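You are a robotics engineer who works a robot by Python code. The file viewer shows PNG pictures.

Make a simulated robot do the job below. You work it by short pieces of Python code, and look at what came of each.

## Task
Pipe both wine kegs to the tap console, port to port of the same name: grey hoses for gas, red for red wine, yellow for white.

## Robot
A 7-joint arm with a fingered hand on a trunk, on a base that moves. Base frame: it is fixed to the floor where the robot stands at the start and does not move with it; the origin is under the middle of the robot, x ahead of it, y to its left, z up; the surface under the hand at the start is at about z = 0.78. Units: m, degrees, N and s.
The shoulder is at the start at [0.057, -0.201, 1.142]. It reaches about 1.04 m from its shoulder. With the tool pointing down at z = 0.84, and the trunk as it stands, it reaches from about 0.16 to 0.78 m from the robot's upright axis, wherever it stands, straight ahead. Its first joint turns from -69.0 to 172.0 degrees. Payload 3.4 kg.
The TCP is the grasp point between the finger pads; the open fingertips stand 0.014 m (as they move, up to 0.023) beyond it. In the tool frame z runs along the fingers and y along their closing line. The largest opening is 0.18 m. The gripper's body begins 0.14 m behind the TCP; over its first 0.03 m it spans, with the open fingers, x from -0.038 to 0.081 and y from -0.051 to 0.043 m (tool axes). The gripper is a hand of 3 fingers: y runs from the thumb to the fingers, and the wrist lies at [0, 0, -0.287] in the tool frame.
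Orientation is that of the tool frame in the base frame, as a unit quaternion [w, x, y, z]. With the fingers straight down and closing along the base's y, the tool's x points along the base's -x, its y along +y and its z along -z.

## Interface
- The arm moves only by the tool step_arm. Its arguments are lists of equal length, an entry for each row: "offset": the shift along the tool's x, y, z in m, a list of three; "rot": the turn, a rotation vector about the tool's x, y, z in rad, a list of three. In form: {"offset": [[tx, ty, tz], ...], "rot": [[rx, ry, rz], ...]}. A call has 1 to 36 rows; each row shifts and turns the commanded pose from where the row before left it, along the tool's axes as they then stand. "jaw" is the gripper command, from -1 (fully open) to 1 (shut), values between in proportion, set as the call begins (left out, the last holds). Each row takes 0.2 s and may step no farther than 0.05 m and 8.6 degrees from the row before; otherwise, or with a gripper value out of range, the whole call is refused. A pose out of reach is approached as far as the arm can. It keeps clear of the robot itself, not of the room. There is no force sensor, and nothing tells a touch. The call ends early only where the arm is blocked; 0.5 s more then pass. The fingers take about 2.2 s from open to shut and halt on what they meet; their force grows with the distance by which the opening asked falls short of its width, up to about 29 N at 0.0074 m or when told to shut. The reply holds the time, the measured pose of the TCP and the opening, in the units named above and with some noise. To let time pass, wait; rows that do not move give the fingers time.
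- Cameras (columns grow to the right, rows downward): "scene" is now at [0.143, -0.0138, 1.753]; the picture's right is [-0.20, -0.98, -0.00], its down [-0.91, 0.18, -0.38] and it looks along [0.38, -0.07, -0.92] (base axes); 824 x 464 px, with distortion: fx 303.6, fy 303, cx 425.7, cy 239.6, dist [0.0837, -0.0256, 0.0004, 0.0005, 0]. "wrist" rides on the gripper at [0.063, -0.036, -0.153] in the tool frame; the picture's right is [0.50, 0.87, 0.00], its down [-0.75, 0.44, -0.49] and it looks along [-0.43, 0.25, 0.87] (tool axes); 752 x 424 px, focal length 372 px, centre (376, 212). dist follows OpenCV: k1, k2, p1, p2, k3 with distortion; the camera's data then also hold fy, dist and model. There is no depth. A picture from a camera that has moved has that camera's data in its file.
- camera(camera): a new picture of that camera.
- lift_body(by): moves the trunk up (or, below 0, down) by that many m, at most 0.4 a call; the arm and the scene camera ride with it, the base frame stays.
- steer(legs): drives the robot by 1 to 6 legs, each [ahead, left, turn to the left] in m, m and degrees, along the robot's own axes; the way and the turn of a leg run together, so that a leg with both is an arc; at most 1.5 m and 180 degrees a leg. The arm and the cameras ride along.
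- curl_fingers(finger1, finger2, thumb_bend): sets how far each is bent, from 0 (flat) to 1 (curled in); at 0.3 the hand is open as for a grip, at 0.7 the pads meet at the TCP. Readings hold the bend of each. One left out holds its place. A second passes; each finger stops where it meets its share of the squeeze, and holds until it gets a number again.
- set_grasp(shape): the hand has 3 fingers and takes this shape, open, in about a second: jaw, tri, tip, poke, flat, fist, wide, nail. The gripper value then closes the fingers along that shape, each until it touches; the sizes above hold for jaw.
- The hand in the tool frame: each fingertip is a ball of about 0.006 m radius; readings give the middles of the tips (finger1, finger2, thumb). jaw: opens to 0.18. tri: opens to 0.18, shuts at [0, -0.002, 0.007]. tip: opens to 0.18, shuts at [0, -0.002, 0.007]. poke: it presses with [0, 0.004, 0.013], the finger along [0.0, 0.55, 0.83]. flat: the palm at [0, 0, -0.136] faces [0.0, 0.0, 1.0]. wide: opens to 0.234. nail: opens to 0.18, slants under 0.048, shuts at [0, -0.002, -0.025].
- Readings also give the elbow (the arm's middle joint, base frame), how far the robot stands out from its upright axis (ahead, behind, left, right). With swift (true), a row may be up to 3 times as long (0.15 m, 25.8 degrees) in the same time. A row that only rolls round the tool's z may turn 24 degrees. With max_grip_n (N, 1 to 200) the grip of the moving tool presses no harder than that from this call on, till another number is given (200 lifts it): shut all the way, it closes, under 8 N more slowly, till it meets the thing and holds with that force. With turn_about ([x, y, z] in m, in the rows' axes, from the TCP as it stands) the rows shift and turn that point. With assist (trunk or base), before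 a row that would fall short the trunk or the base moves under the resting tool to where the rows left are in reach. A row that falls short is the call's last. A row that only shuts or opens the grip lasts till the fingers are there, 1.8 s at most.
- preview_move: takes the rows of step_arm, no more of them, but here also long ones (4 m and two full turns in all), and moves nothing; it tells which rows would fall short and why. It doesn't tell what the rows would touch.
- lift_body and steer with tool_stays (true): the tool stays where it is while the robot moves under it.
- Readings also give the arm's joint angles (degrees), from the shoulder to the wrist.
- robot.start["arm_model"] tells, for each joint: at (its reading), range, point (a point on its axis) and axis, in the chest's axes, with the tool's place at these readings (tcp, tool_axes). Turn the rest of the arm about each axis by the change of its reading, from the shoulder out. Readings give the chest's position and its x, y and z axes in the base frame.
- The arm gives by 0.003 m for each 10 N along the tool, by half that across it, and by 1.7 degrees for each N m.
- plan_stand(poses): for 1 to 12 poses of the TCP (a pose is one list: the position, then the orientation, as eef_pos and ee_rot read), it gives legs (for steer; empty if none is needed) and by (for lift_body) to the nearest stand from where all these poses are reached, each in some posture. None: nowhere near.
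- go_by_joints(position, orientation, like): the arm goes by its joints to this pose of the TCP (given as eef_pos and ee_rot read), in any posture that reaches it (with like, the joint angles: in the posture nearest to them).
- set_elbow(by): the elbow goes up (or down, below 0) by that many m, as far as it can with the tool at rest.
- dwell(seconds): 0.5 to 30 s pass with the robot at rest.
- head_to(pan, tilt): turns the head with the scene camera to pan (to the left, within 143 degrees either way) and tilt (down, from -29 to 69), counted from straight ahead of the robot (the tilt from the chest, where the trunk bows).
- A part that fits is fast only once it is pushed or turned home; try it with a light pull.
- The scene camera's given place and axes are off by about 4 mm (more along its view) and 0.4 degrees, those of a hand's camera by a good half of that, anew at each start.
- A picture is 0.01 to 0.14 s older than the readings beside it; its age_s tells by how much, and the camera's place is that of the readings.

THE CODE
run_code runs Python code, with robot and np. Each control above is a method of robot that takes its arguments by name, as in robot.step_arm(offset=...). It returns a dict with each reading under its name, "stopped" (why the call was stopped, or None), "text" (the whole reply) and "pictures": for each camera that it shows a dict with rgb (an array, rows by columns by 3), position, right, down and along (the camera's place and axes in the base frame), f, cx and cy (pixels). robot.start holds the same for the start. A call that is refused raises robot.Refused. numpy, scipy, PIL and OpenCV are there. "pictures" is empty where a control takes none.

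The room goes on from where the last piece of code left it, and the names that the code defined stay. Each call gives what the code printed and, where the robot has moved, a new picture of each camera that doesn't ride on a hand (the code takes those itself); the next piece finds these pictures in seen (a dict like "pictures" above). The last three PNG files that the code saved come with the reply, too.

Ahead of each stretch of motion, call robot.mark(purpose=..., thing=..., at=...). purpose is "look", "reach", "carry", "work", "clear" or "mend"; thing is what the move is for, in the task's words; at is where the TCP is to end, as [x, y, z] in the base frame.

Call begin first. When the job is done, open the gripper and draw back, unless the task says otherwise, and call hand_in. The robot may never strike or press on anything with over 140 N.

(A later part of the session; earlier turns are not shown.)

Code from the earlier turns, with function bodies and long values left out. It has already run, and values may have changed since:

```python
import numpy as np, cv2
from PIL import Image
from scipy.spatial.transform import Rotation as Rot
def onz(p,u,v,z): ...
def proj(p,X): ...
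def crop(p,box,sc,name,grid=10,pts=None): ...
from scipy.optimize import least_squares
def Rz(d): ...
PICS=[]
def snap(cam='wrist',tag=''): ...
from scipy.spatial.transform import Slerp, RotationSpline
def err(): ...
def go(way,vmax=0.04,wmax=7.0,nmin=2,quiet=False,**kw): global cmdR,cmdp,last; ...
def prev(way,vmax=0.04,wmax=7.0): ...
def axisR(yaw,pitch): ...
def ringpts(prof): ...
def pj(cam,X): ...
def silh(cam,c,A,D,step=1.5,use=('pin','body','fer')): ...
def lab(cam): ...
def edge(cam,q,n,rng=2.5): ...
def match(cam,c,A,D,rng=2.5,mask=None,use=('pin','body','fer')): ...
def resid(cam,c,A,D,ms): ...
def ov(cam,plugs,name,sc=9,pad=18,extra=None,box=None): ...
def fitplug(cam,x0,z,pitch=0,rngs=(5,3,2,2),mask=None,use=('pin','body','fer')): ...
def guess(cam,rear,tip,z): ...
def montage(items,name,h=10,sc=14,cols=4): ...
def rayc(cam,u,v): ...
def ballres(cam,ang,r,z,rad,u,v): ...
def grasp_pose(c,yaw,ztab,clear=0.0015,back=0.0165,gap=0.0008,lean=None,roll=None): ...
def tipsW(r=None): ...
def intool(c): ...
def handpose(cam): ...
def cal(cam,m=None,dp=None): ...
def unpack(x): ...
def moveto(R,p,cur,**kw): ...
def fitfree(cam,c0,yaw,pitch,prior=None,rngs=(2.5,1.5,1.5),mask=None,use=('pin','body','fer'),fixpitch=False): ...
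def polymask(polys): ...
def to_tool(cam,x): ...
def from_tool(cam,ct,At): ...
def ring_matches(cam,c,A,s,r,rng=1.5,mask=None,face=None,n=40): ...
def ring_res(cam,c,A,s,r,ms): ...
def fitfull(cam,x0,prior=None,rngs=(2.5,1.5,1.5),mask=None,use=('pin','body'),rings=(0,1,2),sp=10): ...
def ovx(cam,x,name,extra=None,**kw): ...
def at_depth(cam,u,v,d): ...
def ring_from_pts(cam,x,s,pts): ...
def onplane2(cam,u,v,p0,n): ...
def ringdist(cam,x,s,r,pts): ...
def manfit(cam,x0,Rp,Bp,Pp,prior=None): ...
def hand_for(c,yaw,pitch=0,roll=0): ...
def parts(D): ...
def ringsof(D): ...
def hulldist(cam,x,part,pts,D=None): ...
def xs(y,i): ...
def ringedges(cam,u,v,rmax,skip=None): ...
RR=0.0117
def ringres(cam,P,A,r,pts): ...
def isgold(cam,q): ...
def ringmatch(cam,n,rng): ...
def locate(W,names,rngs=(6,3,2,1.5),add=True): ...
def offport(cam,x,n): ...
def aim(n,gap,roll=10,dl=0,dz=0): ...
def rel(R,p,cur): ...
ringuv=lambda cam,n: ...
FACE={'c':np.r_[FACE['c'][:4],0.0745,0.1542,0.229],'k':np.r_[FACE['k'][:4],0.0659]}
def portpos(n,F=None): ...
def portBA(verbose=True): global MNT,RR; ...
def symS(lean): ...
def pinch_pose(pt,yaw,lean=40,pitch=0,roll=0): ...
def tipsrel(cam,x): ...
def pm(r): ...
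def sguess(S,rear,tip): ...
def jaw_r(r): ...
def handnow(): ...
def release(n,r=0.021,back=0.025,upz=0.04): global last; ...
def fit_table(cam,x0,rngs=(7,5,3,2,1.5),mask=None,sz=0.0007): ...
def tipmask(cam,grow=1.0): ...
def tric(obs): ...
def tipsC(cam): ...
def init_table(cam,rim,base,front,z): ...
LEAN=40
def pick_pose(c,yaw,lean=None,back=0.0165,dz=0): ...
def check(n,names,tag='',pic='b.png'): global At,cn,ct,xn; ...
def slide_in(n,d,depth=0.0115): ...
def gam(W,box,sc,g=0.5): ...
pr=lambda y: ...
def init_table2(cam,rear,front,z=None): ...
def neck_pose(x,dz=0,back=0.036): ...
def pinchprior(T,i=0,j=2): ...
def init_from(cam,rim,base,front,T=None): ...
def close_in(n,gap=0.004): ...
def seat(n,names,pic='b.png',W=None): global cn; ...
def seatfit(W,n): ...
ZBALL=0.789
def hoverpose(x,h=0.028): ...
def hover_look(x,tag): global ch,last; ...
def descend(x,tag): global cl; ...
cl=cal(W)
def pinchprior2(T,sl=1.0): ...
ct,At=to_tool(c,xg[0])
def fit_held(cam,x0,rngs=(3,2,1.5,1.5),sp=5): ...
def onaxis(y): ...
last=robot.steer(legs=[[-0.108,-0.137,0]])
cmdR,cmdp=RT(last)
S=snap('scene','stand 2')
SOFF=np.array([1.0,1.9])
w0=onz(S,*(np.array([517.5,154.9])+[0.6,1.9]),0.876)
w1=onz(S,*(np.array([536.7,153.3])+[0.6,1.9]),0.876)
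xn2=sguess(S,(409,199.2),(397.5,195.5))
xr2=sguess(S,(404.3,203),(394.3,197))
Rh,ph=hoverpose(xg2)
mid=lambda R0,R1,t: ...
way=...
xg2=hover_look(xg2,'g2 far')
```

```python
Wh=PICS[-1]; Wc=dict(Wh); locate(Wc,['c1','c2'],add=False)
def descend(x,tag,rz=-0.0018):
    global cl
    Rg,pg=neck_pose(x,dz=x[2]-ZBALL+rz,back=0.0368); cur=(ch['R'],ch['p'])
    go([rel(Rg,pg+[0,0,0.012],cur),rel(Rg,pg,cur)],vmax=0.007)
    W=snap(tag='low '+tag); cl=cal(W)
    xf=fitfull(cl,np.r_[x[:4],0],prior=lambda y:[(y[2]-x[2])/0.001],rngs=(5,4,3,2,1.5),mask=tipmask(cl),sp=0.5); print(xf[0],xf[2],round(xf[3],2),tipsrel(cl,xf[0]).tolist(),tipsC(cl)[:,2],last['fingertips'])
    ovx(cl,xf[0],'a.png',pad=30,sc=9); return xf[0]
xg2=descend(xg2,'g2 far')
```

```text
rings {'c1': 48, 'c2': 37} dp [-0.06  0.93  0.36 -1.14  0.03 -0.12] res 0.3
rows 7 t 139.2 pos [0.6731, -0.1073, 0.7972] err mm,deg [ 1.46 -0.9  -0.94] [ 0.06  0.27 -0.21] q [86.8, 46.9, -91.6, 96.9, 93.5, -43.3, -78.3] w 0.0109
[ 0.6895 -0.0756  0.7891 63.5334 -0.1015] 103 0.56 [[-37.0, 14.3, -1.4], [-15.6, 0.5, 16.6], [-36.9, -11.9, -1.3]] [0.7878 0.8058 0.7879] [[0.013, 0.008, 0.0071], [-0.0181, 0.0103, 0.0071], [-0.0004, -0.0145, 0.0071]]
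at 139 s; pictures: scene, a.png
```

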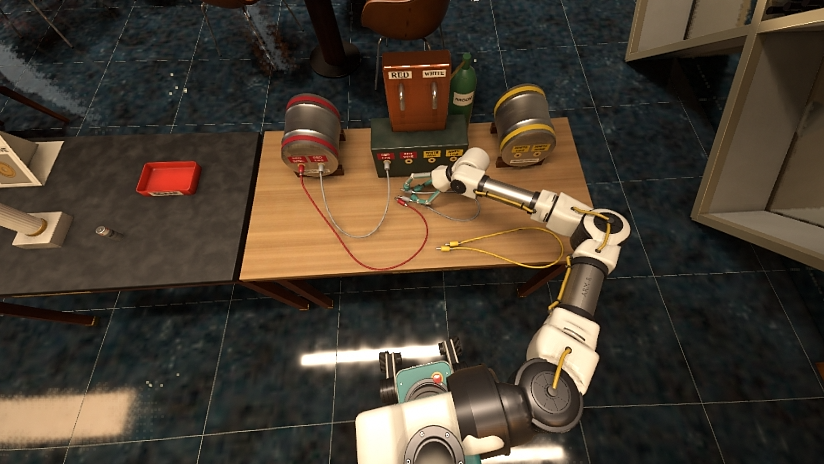

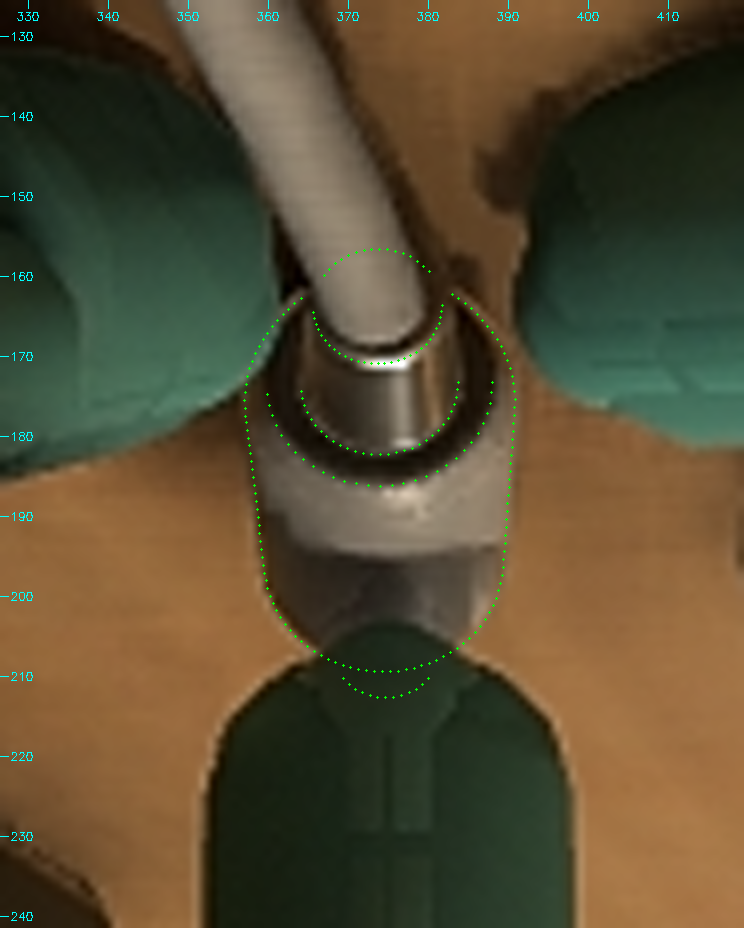

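```python
def held_best(c,x,dys=(0,-5,-10,5),dls=(0,-0.003,0.003),dps=(0,-5)):
    T=tipsC(c); mid=(T[0]+T[2])/2; best=None
    for dy in dys:
      for dp in dps:
        for s in (0.0345,0.0375):
            x0=np.r_[mid+axisR(x[3]+dy,x[4]+dp)[:,0]*s,x[3]+dy,x[4]+dp]
            try: xf=fit_held(c,x0,rngs=(4,3,2,1.5))
            except Exception: continue
            sc=xf[2]*(1-xf[3])
            if best is None or sc>best[0]: best=(sc,xf)
    xf=best[1]; print(xf[0],xf[2],round(xf[3],2),tipsrel(c,xf[0]).tolist()); return xf[0]
def grip(x,tag):
    global last,cg,ct,At
    last=robot.curl_fingers(finger1=0.70,thumb_bend=0.70); print(last['time_s'],last['bend'],last['fingertips'])
    cg=cal(snap(tag='grip '+tag)); y=held_best(cg,x); ct,At=to_tool(cg,y); ovx(cg,y,'a.png',pad=30,sc=9); return y
xh=grip(xg2,'g2 far')
```

```text
140.5 [0.71, 0.64, 0.65] [[0.0074, -0.003, 0.0071], [-0.0181, 0.0103, 0.0071], [0.0001, -0.0165, 0.0066]]
[ 0.6921 -0.0807  0.7901 63.5757 -0.8986] 72 0.4 [[-33.1, 8.2, -2.1], [-11.4, 6.8, 16.7], [-33.8, -7.2, -2.1]]
at 141 s; pictures: scene, a.png
```

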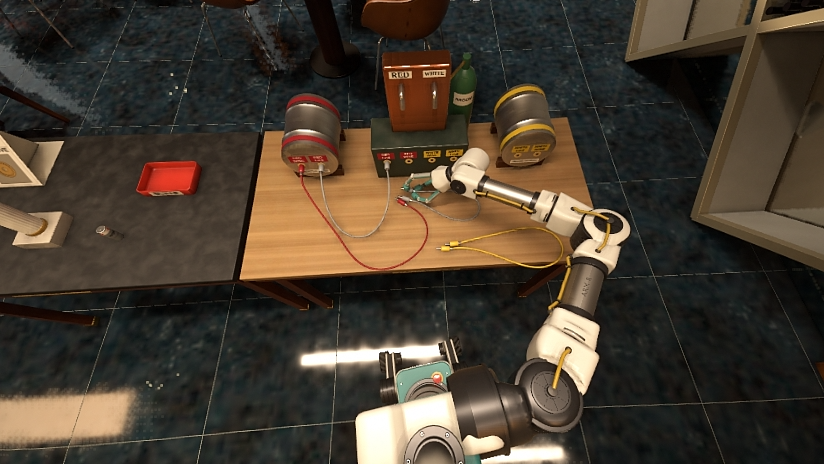

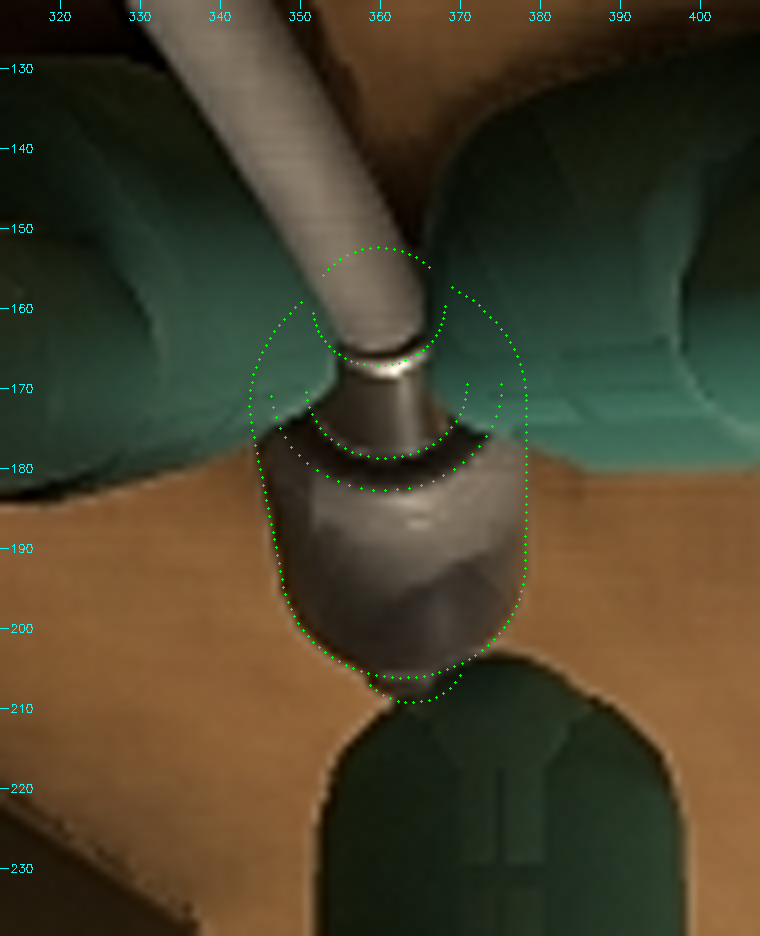

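```python
n='w0'
def lift(tag,thing,n,h=0.035,dxy=(0,0)):
    global cg,ct,At
    robot.mark(purpose='carry',thing=thing,at=aim(n,0.004,0)[1].tolist())
    go([(cmdR,cmdp+[0,0,h*0.4]),(cmdR,cmdp+[dxy[0],dxy[1],h])],vmax=0.012); print(last['fingertips'])
    cg=cal(snap(tag='lift '+tag)); y0=from_tool(cg,ct,At); y=held_best(cg,y0,dys=(0,-4,4)); print('changed by',(y[3:]-y0[3:]).round(1)); ct,At=to_tool(cg,y); ovx(cg,y,'a.png',pad=30,sc=9); return y
xh=lift('g2 far','second grey hose, first plug, to the white keg WHITE GAS port',n)
```

```text
rows 4 t 141.7 pos [0.6708, -0.1061, 0.8327] err mm,deg [-0.84  0.3  -0.44] [ 0.06  0.27 -0.21] q [89.0, 47.8, -89.9, 98.8, 94.3, -46.3, -76.7] w 0.0001
[[0.0042, 0.0062, 0.0082], [-0.0181, 0.0103, 0.0071], [0.0006, -0.0074, 0.0061]]
[ 0.6976 -0.0797  0.8304 43.2452  6.0199] 20 0.46 [[-36.2, 7.7, -0.0], [-17.4, 5.9, 12.6], [-35.6, -6.4, -0.9]]
changed by [-20.2   7. ]
at 142 s; pictures: scene, a.png
```

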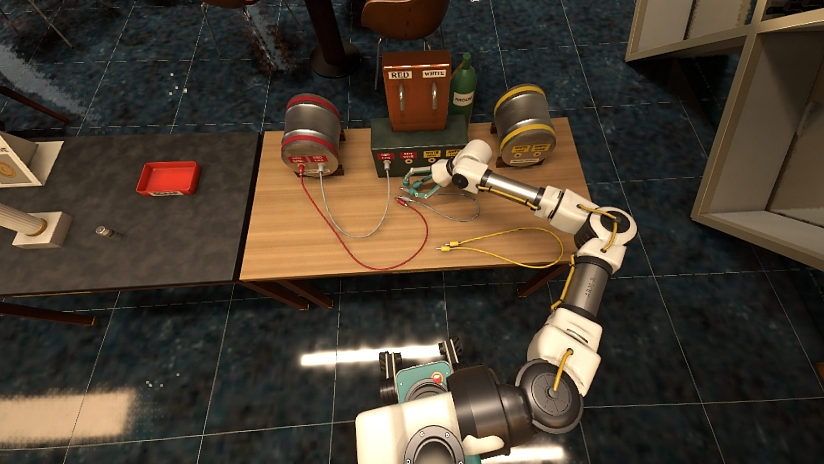

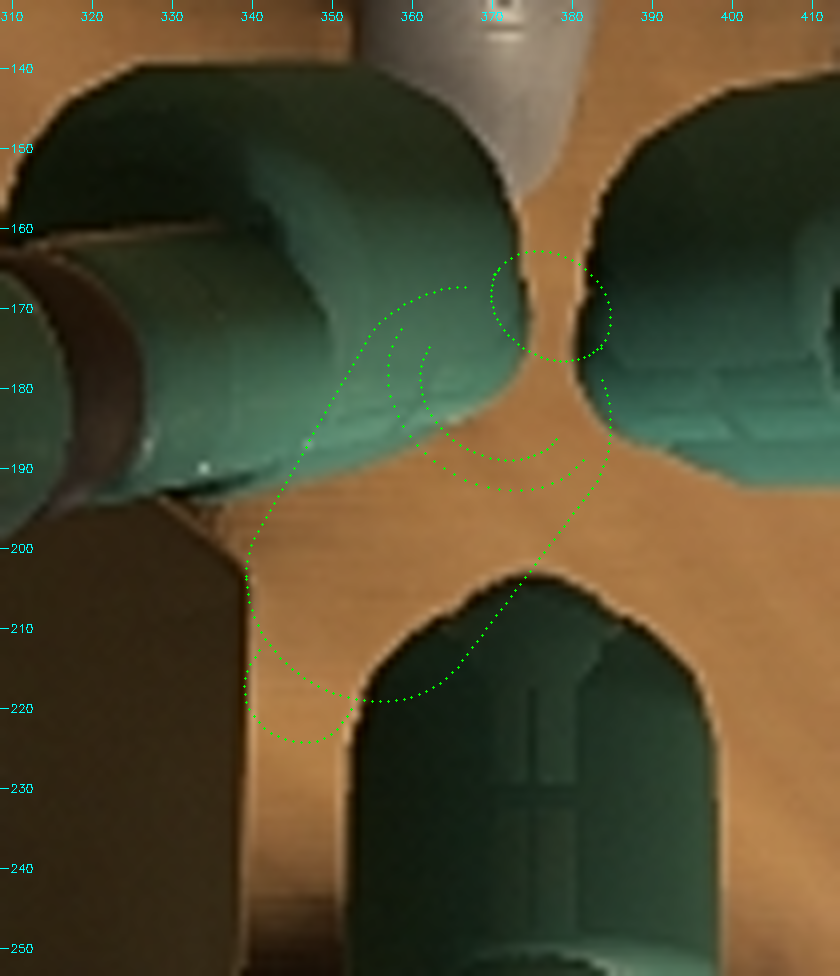

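```python
def hover_look(x,tag,b=0.679,dys=(0,)):
    global last,ch
    last=robot.curl_fingers(finger1=b,thumb_bend=b)
    W=snap(tag='hover '+tag); ch=cal(W)
    best=None; mk=tipmask(ch); Fx=Rz(x[3])
    for dy in dys:
      for da in(-0.005,0,0.005):
        for dl in(-0.004,0,0.004):
            try: xf=fit_table(ch,np.r_[x[:3]+Fx@[da,dl,0],x[3]+dy,0],rngs=(6,4,3,2,1.5),mask=mk,sz=0.0007)
            except Exception: continue
            sc=xf[2]*(1-xf[3])
            if best is None or sc>best[0]: best=(sc,xf)
    xf=best[1]; print(xf[0],xf[2],round(xf[3],2),tipsrel(ch,xf[0]).tolist(),last['fingertips'])
    ovx(ch,xf[0],'a.png',pad=40,sc=8); return xf[0]
robot.mark(purpose='mend',thing='second grey hose, first plug: slipped, grip it again',at=neck_pose(xg2)[1].tolist())
xg2=hover_look(np.array([0.6921,-0.0790,0.789,63.5,0]),'g2 far again',dys=(0,-6,6))
```

```text
[ 0.6957 -0.069   0.7882 57.3087 -0.2617] 109 0.46 [[-45.3, 12.1, 35.6], [-24.7, 2.6, 53.3], [-44.8, -10.9, 35.7]] [[0.0105, 0.007, 0.008], [-0.0181, 0.0103, 0.0071], [0.0001, -0.0135, 0.0067]]
at 143 s; pictures: scene, a.png
```

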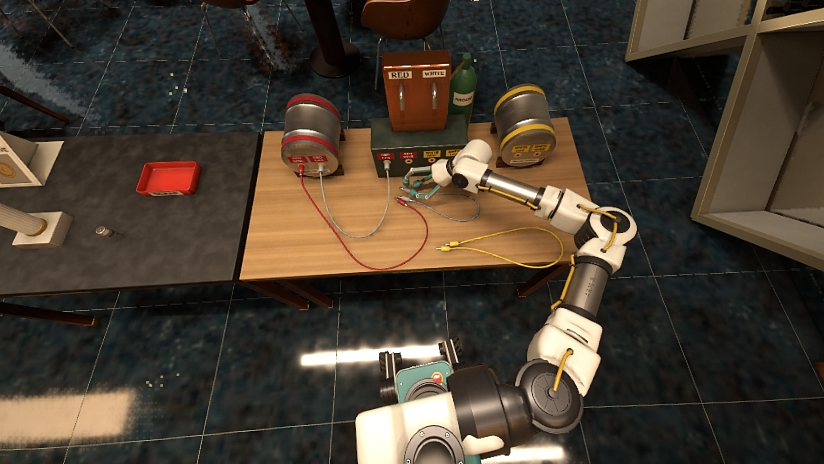

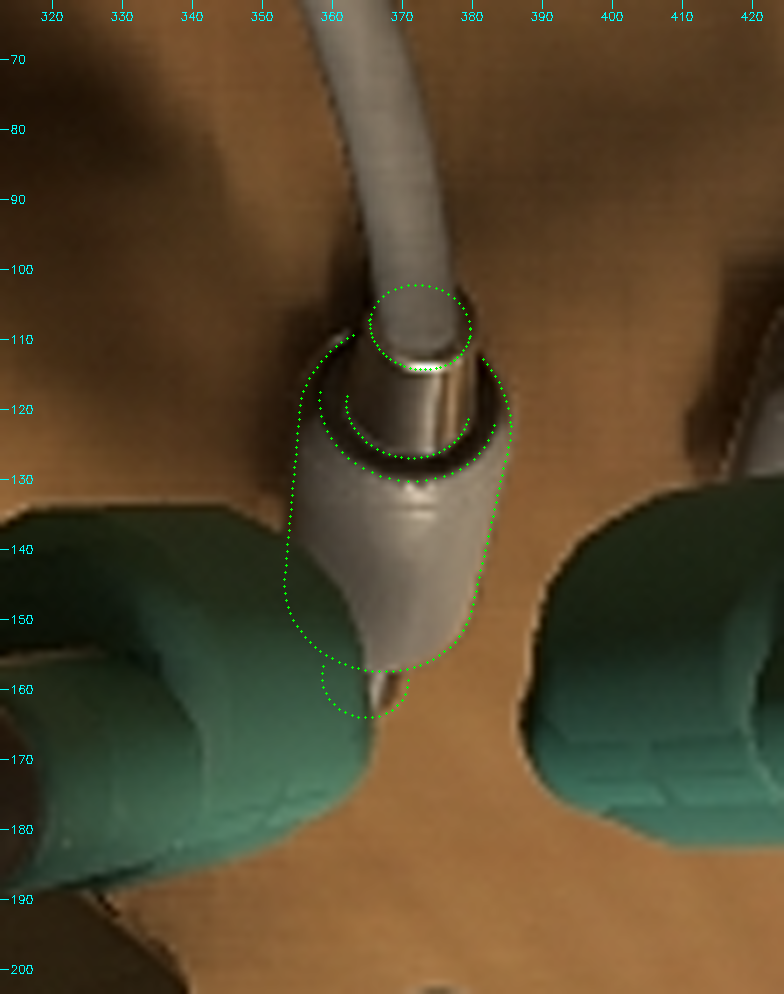

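```python
def descend(x,tag,zb=0.7885,s=0.0362):
    global cl
    T=np.array(last['fingertips']); m=(T[0]+T[2])/2; r=np.linalg.norm(T[0]-T[2])/np.sqrt(3); m=(m+pm(r))/2
    Rg=axisR(x[3],0)@symS(LEAN).T; pg=np.r_[x[:2],zb]-Rz(x[3])[:,0]*s-Rg@m; cur=(ch['R'],ch['p'])
    go([rel(Rg,pg+[0,0,0.014],cur),rel(Rg,pg,cur)],vmax=0.007,wmax=4)
    W=snap(tag='low '+tag); cl=cal(W)
    xf=fitfull(cl,np.r_[x[:4],0],prior=lambda y:[(y[2]-x[2])/0.001],rngs=(5,4,3,2,1.5),mask=tipmask(cl),sp=0.5); print(xf[0],xf[2],round(xf[3],2),tipsrel(cl,xf[0]).tolist(),tipsC(cl)[:,2],last['fingertips'])
    ovx(cl,xf[0],'a.png',pad=30,sc=9); return xf[0]
print(err())
xg2=descend(xg2,'g2 far again',zb=0.7882)
```

```text
(array([-0.643 ,  0.3962, -0.0439]), array([ 0.0564,  0.268 , -0.2072]))
rows 8 t 144.6 pos [0.678, -0.0996, 0.7972] err mm,deg [ 0.99 -0.4  -0.15] [ 0.15 -0.27  0.09] q [86.6, 46.8, -93.8, 99.9, 83.8, -40.0, -65.4] w 0.0075
[ 0.6939 -0.0732  0.79   57.2423 -0.3169] 91 0.54 [[-30.5, 10.7, -2.3], [-10.9, -0.5, 15.6], [-32.1, -12.3, -2.0]] [0.7878 0.8057 0.7881] [[0.0105, 0.007, 0.008], [-0.0181, 0.0103, 0.0071], [0.0001, -0.0135, 0.0067]]
at 145 s; pictures: scene, a.png
```

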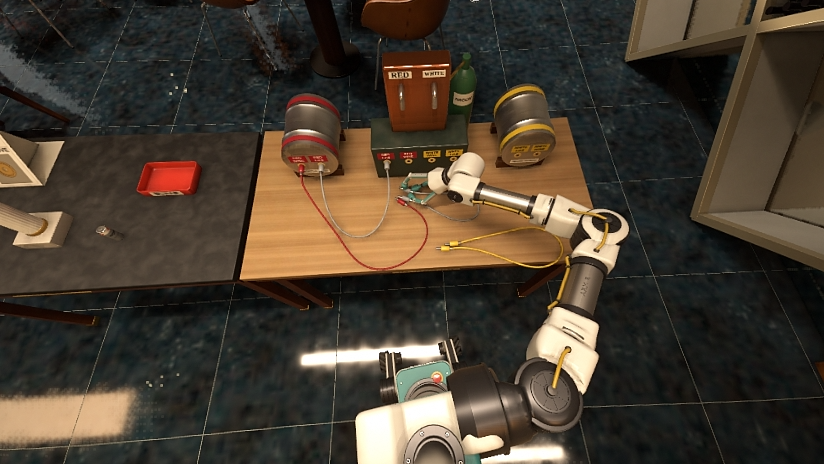

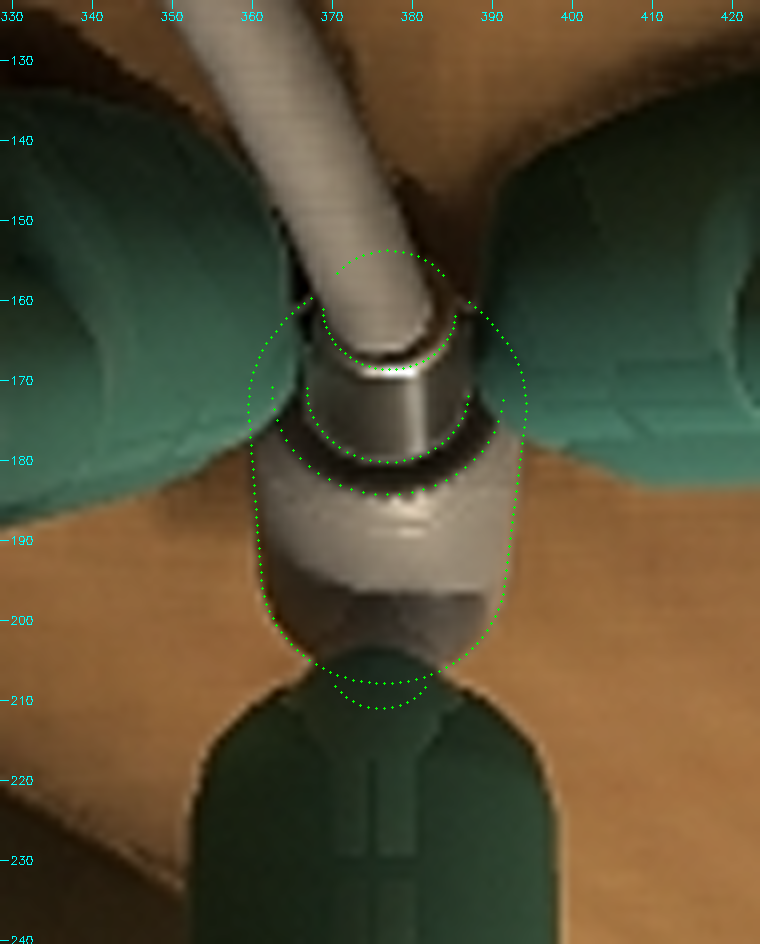

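```python
xh=grip(xg2,'g2 far again')
```

```text
145.8 [0.69, 0.64, 0.67] [[0.0071, 0.0017, 0.0098], [-0.0181, 0.0103, 0.0071], [0.0, -0.0114, 0.0075]]
[ 0.7017 -0.0736  0.7889 50.0267 -0.5864] 67 0.29 [[-33.8, 7.3, -2.5], [-15.3, 4.7, 16.7], [-33.6, -7.7, -0.9]]
at 146 s; pictures: scene, a.png
```

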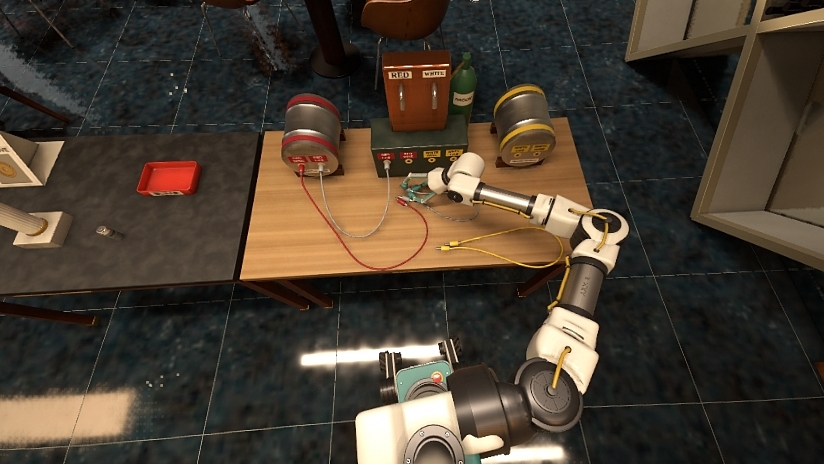

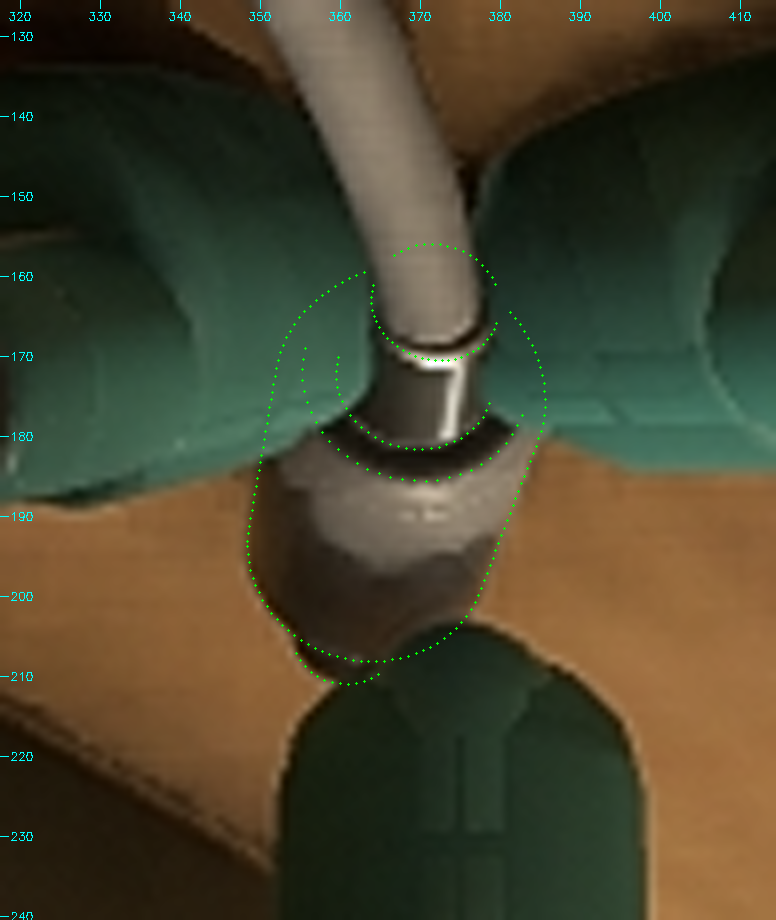

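```python
robot.mark(purpose='carry',thing='second grey hose, first plug, to the white keg WHITE GAS port',at=aim(n,0.004,0)[1].tolist())
go([(cmdR,cmdp+[0,0,0.008])],vmax=0.003); print(last['bend'],last['fingertips'])
cg=cal(snap(tag='lift g2 far')); y0=from_tool(cg,ct,At); y=held_best(cg,y0,dys=(0,-4,4)); print('changed by',(y[3:]-y0[3:]).round(1)); ovx(cg,y,'a.png',pad=30,sc=9)
```

```text
rows 4 t 147.0 pos [0.6772, -0.0992, 0.8053] err mm,deg [ 0.19  0.   -0.05] [ 0.15 -0.27  0.09] q [87.1, 47.1, -93.4, 100.3, 84.1, -40.7, -65.2] w 0.0016
[0.69, 0.64, 0.67] [[0.0083, 0.0025, 0.009], [-0.0181, 0.0103, 0.0071], [0.0003, -0.0131, 0.0077]]
[ 0.7013 -0.0755  0.7953 50.2552 -2.4952] 76 0.37 [[-33.0, 9.0, -2.5], [-14.0, 5.2, 17.1], [-32.3, -8.5, -1.9]]
changed by [ 0.3 -1.8]
at 147 s; pictures: scene, a.png
```

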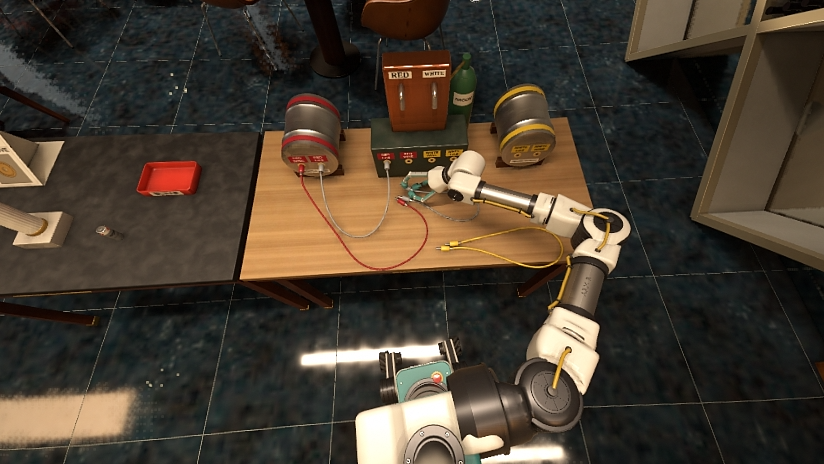

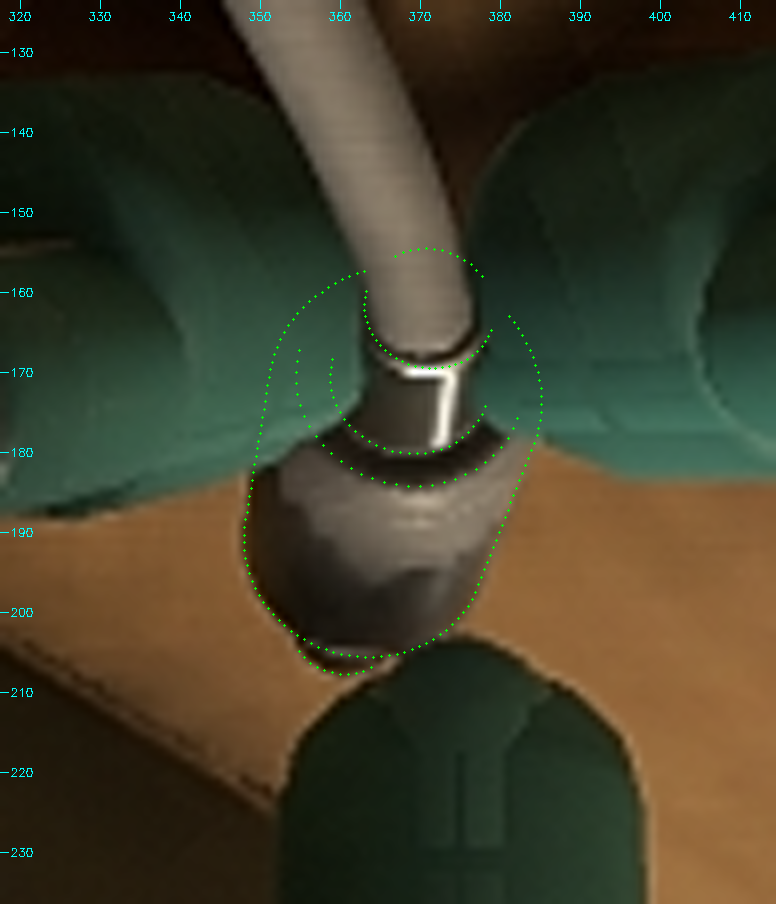

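```python
ct,At=to_tool(cg,y); cur=(cg['R'],cg['p'])
way=[rel(*hand_for([0.695,-0.085,0.83],48),cur),rel(*hand_for([0.665,-0.18,0.89],30),cur),rel(*hand_for([0.64,-0.32,0.90],6),cur),rel(*aim(n,0.05,0,dl=0.025,dz=0.008),cur)]
print(prev(way,0.03,6))
go(way,vmax=0.03,wmax=6); print(last['bend'],last['fingertips'])
W1=snap(tag='w view1'); c=cal(W1)
Image.fromarray(cv2.resize(W1['rgb'],None,fx=2,fy=2,interpolation=cv2.INTER_CUBIC)).save('b.png')
crop(W1,(190,130,420,300),5,'a.png',grid=10,pts=np.vstack([pj(c,portpos(k)[0]) for k in('w0','w1')]))
```

```text
('every row is in reach\nfingertips at the last pose, as now bent (base frame): [[0.597, -0.431, 0.881], [0.615, -0.437, 0.901], [0.595, -0.448, 0.883]]', 16)
rows 16 t 150.6 pos [0.5956, -0.4382, 0.8913] err mm,deg [ 0.07 -2.23 -1.31] [0.17 0.24 0.16] q [86.0, 84.5, -90.1, 125.1, 47.7, -53.2, -4.1] w 0.0015
[0.69, 0.64, 0.67] [[0.0084, 0.0015, 0.0092], [-0.0181, 0.0103, 0.0071], [0.0003, -0.0131, 0.0077]]
at 151 s; pictures: scene, b.png, a.png
```

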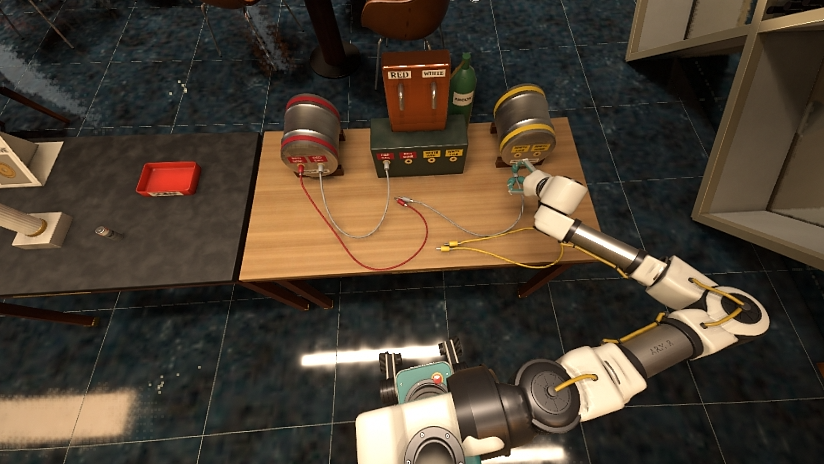

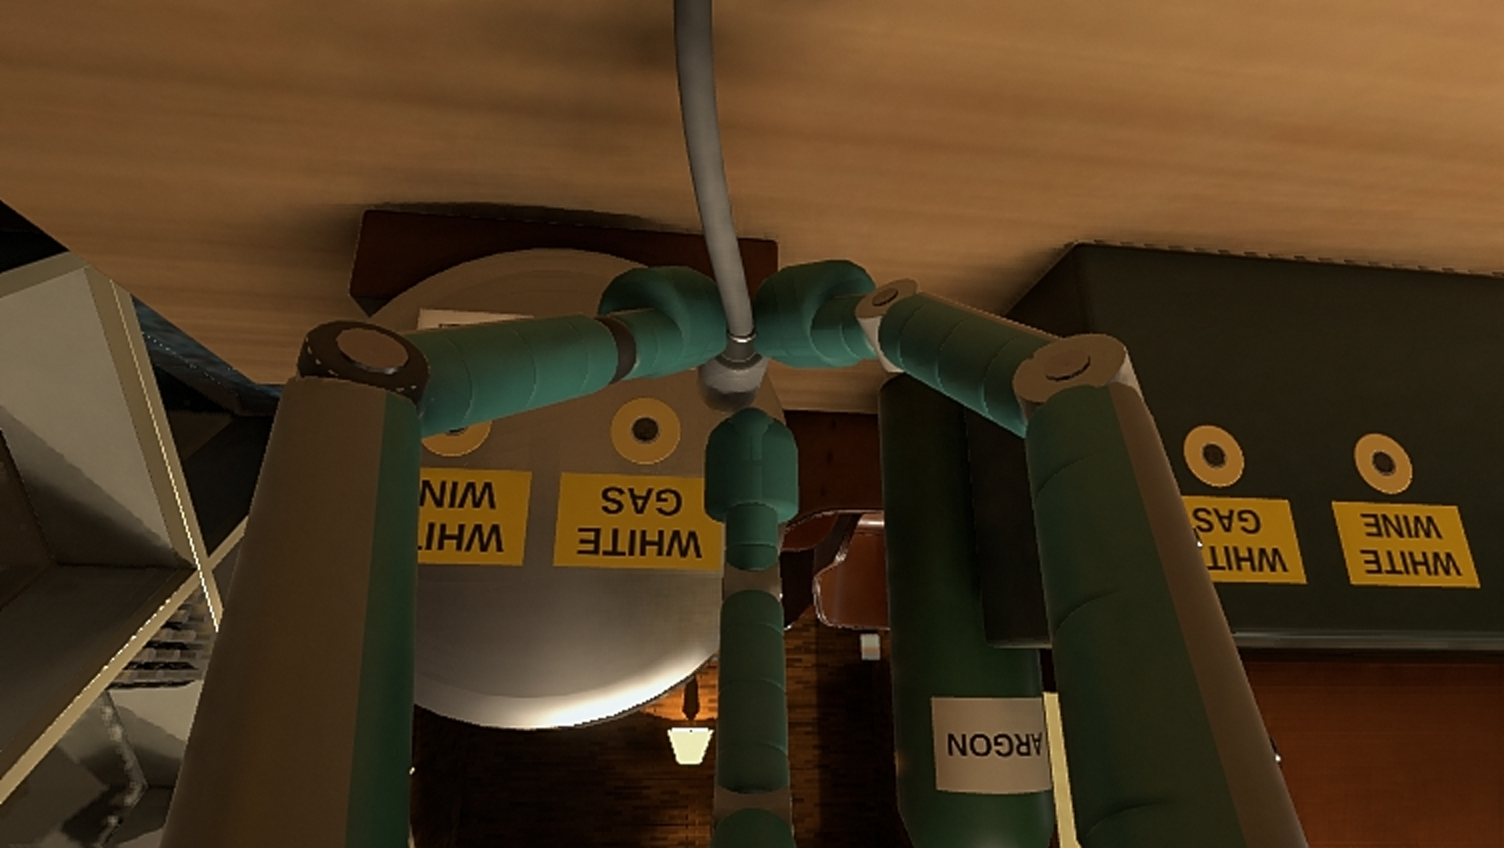

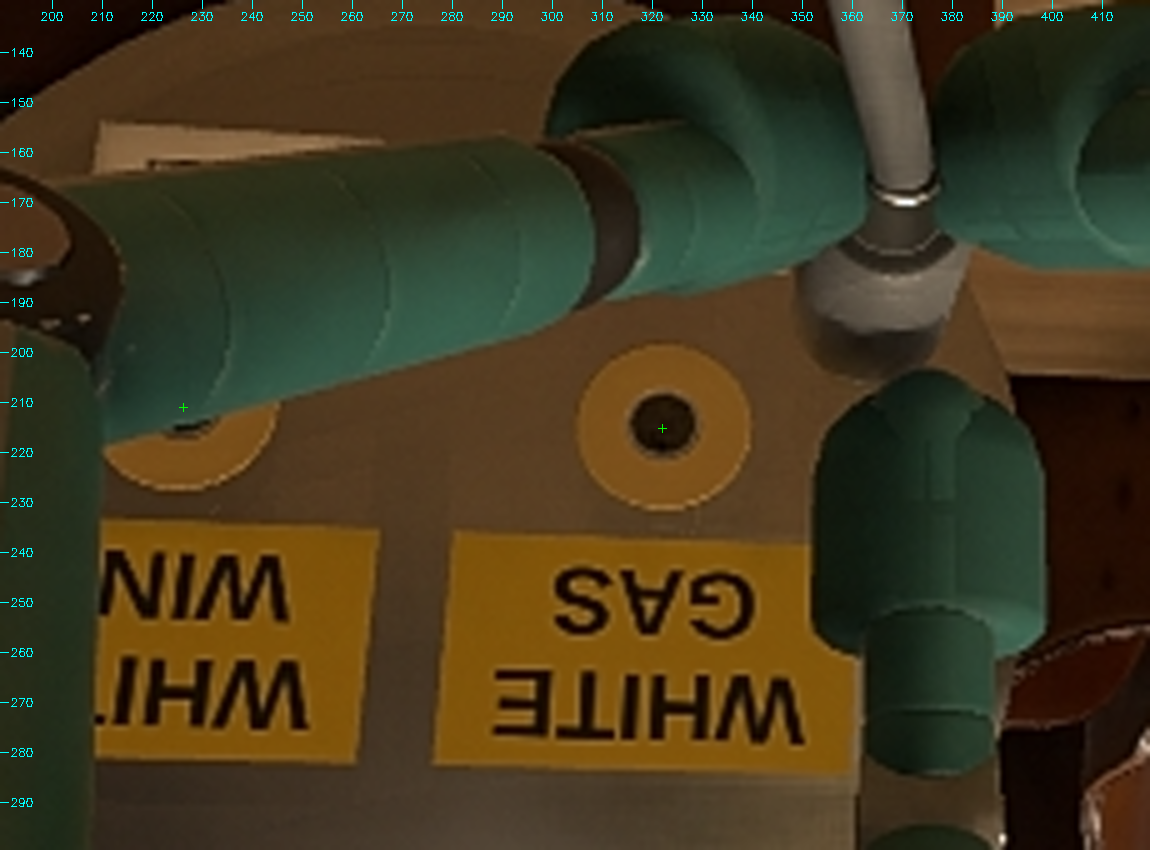

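```python
WOBS=[]
def addw(W,names):
    c=cal(W)
    for k in names:
        m=ringmatch(c,k,2.5)
        if len(m)>=8: WOBS.append((W,k,m))
        print(k,len(m))
def fitw():
    cs=[]
    for c,k,m in WOBS:
        if not any(c is d for d in cs): cs.append(c)
    idx=[[c is d for d in cs].index(True) for c,k,m in WOBS]
    F0=np.r_[0.6932,-0.4787,0.8761,-8.45,0.0663]
    def f(x):
        F=dict(FACE); F['w']=x[:5]; dps=x[5:].reshape(-1,6); cc=[cal(c,dp=d) for c,d in zip(cs,dps)]
        r=np.concatenate([(ringres(cc[i],*portpos(k,F),RR,m)-0.18)/0.6 for i,(c,k,m) in zip(idx,WOBS)]); r=np.sign(r)*np.sqrt(np.log1p(r**2))
        return np.r_[r,(x[:5]-F0)/[0.004,0.004,0.0004,1.5,0.0003],(dps/([.001]*3+[.001]*3)).ravel()]
    s=least_squares(f,np.r_[FACE['w'],np.zeros(6*len(cs))],x_scale='jac'); FACE['w']=s.x[:5].copy()
    for c,d in zip(cs,s.x[5:].reshape(-1,6)): c['dp']=d.copy(); print('dp',(d*1000).round(2))
    print(FACE['w'],'sd',np.sqrt(np.diag(np.linalg.inv(s.jac.T@s.jac)))[:5],'res',np.abs(s.fun).mean().round(2))
addw(W1,['w0','w1','c2','c3']); fitw()
cn=cal(W1); y0=from_tool(cn,ct,At); y=held_best(cn,y0,dys=(0,-3,3),dps=(0,-3)); print('changed by',(y[3:]-y0[3:]).round(1)); ovx(cn,y,'a.png',pad=30,sc=9); offport(cn,y,n)
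```

```text
w0 48
w1 19
c2 48
c3 48
dp [ 1.01  1.28 -0.24 -1.06  0.17 -0.9 ]
[ 0.6939 -0.4773  0.8755 -8.6144  0.0662] sd [0.0009 0.0004 0.0003 0.5128 0.0002] res 0.28
[ 0.6325 -0.4445  0.8814 -7.1813 -0.7884] 79 0.47 [[-35.7, 8.2, -2.3], [-16.7, 4.8, 18.0], [-35.1, -8.5, -1.2]]
changed by [ 1.1 -0.3]
tip from port (in, left, up) mm [-47.6  23.7   5.6] yaw,pitch off 1.4 -0.8
at 151 s; pictures: a.png
```

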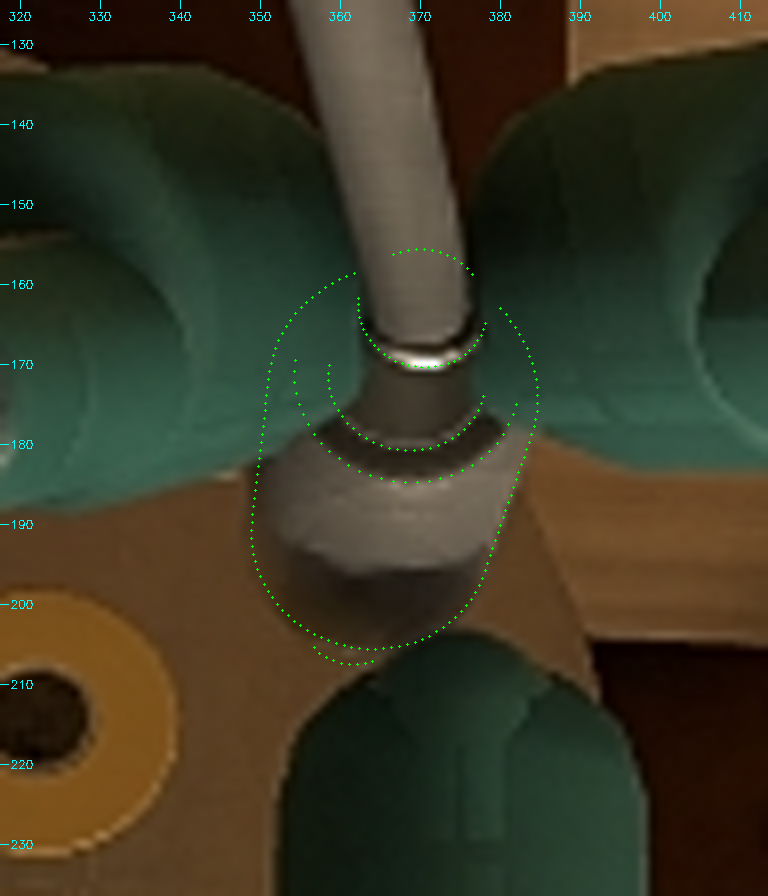

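```python
ct,At=to_tool(cn,y); cur=(cn['R'],cn['p'])
robot.mark(purpose='carry',thing='second grey hose, first plug, to the white keg WHITE GAS port',at=rel(*aim(n,0.005,0),cur)[1].tolist())
go([rel(*aim(n,0.02,0,dl=0.002,dz=0.0005),cur),rel(*aim(n,0.0055,0),cur)],vmax=0.011,wmax=2)
d=check(n,['w0','w1','c2','c3'])
Image.fromarray(gam(cn,(335,160,405,235),12,0.6)).save('a.png')
```

```text
rows 7 t 152.5 pos [0.6327, -0.4663, 0.8858] err mm,deg [-1.02 -1.92 -0.42] [0.27 0.   0.22] q [88.1, 81.4, -93.1, 117.4, 47.9, -49.7, -5.4] w 0.0015
rings {'w0': 13, 'w1': 16, 'c3': 48} dp [ 0.05  1.68 -0.18 -2.14  0.29  0.92] res 0.32
n 81 res 0.43 [[-35.2, 8.4, -1.7], [-15.8, 5.2, 17.5], [-34.2, -8.7, -1.3]]
tip from port (in, left, up) mm [-8.7 -0.4  2.1] yaw,pitch off -1.7 1.5
at 152 s; pictures: scene, b.png, a.png
```

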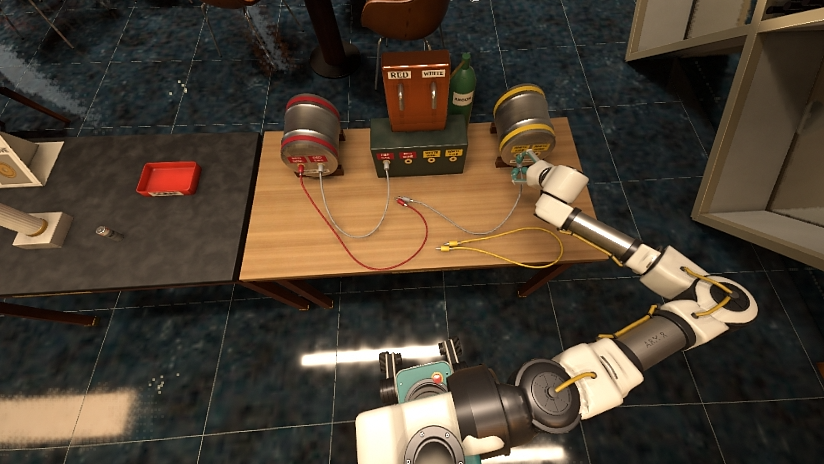

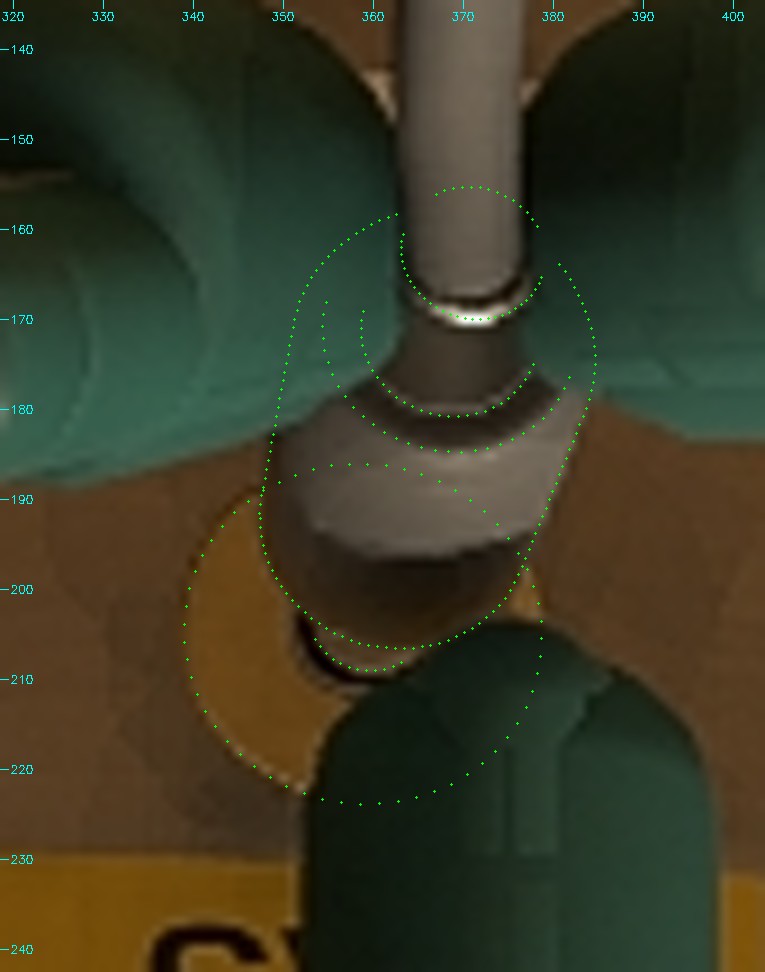

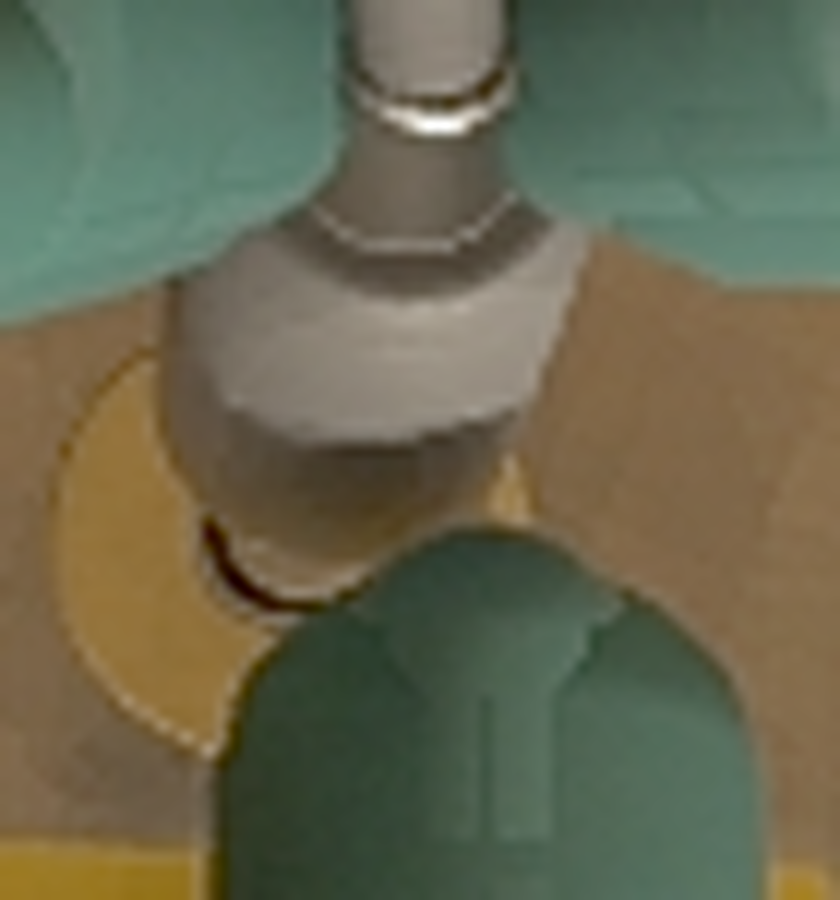

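```python
W2=PICS[-1]; addw(W2,['w0','w1','c3']); fitw()
cn=cal(W2); xn=from_tool(cn,ct,At); offport(cn,xn,n)
close_in(n,gap=0.003)
d=check(n,['w0','w1','c3'])
Image.fromarray(gam(cn,(335,160,405,235),12,0.6)).save('a.png')
```

```text
w0 13
w1 16
c3 48
dp [ 0.74  1.21 -0.41 -0.26  0.07 -1.36]
dp [-0.19  1.6  -0.38 -1.2   0.16  0.53]
[ 0.6933 -0.4773  0.8754 -8.9625  0.0662] sd [0.0008 0.0003 0.0003 0.4473 0.0002] res 0.29
tip from port (in, left, up) mm [-8.4 -0.5  2. ] yaw,pitch off -1.3 1.5
rows 3 t 153.4 pos [0.6389, -0.467, 0.8854] err mm,deg [-0.19 -1.03 -0.18] [-0.15 -0.1  -0.2 ] q [89.0, 80.2, -92.5, 115.5, 51.6, -50.6, -9.1] w 0.0015
rings {'w0': 10, 'w1': 13, 'c3': 48} dp [-0.37  1.17 -0.3  -0.28  0.01  0.07] res 0.25
n 74 res 0.44 [[-35.2, 8.4, -0.5], [-15.5, 5.3, 17.0], [-34.9, -8.5, -0.9]]
tip from port (in, left, up) mm [-1.9 -0.4  3.1] yaw,pitch off -0.3 2.9
at 153 s; pictures: scene, b.png, a.png
```

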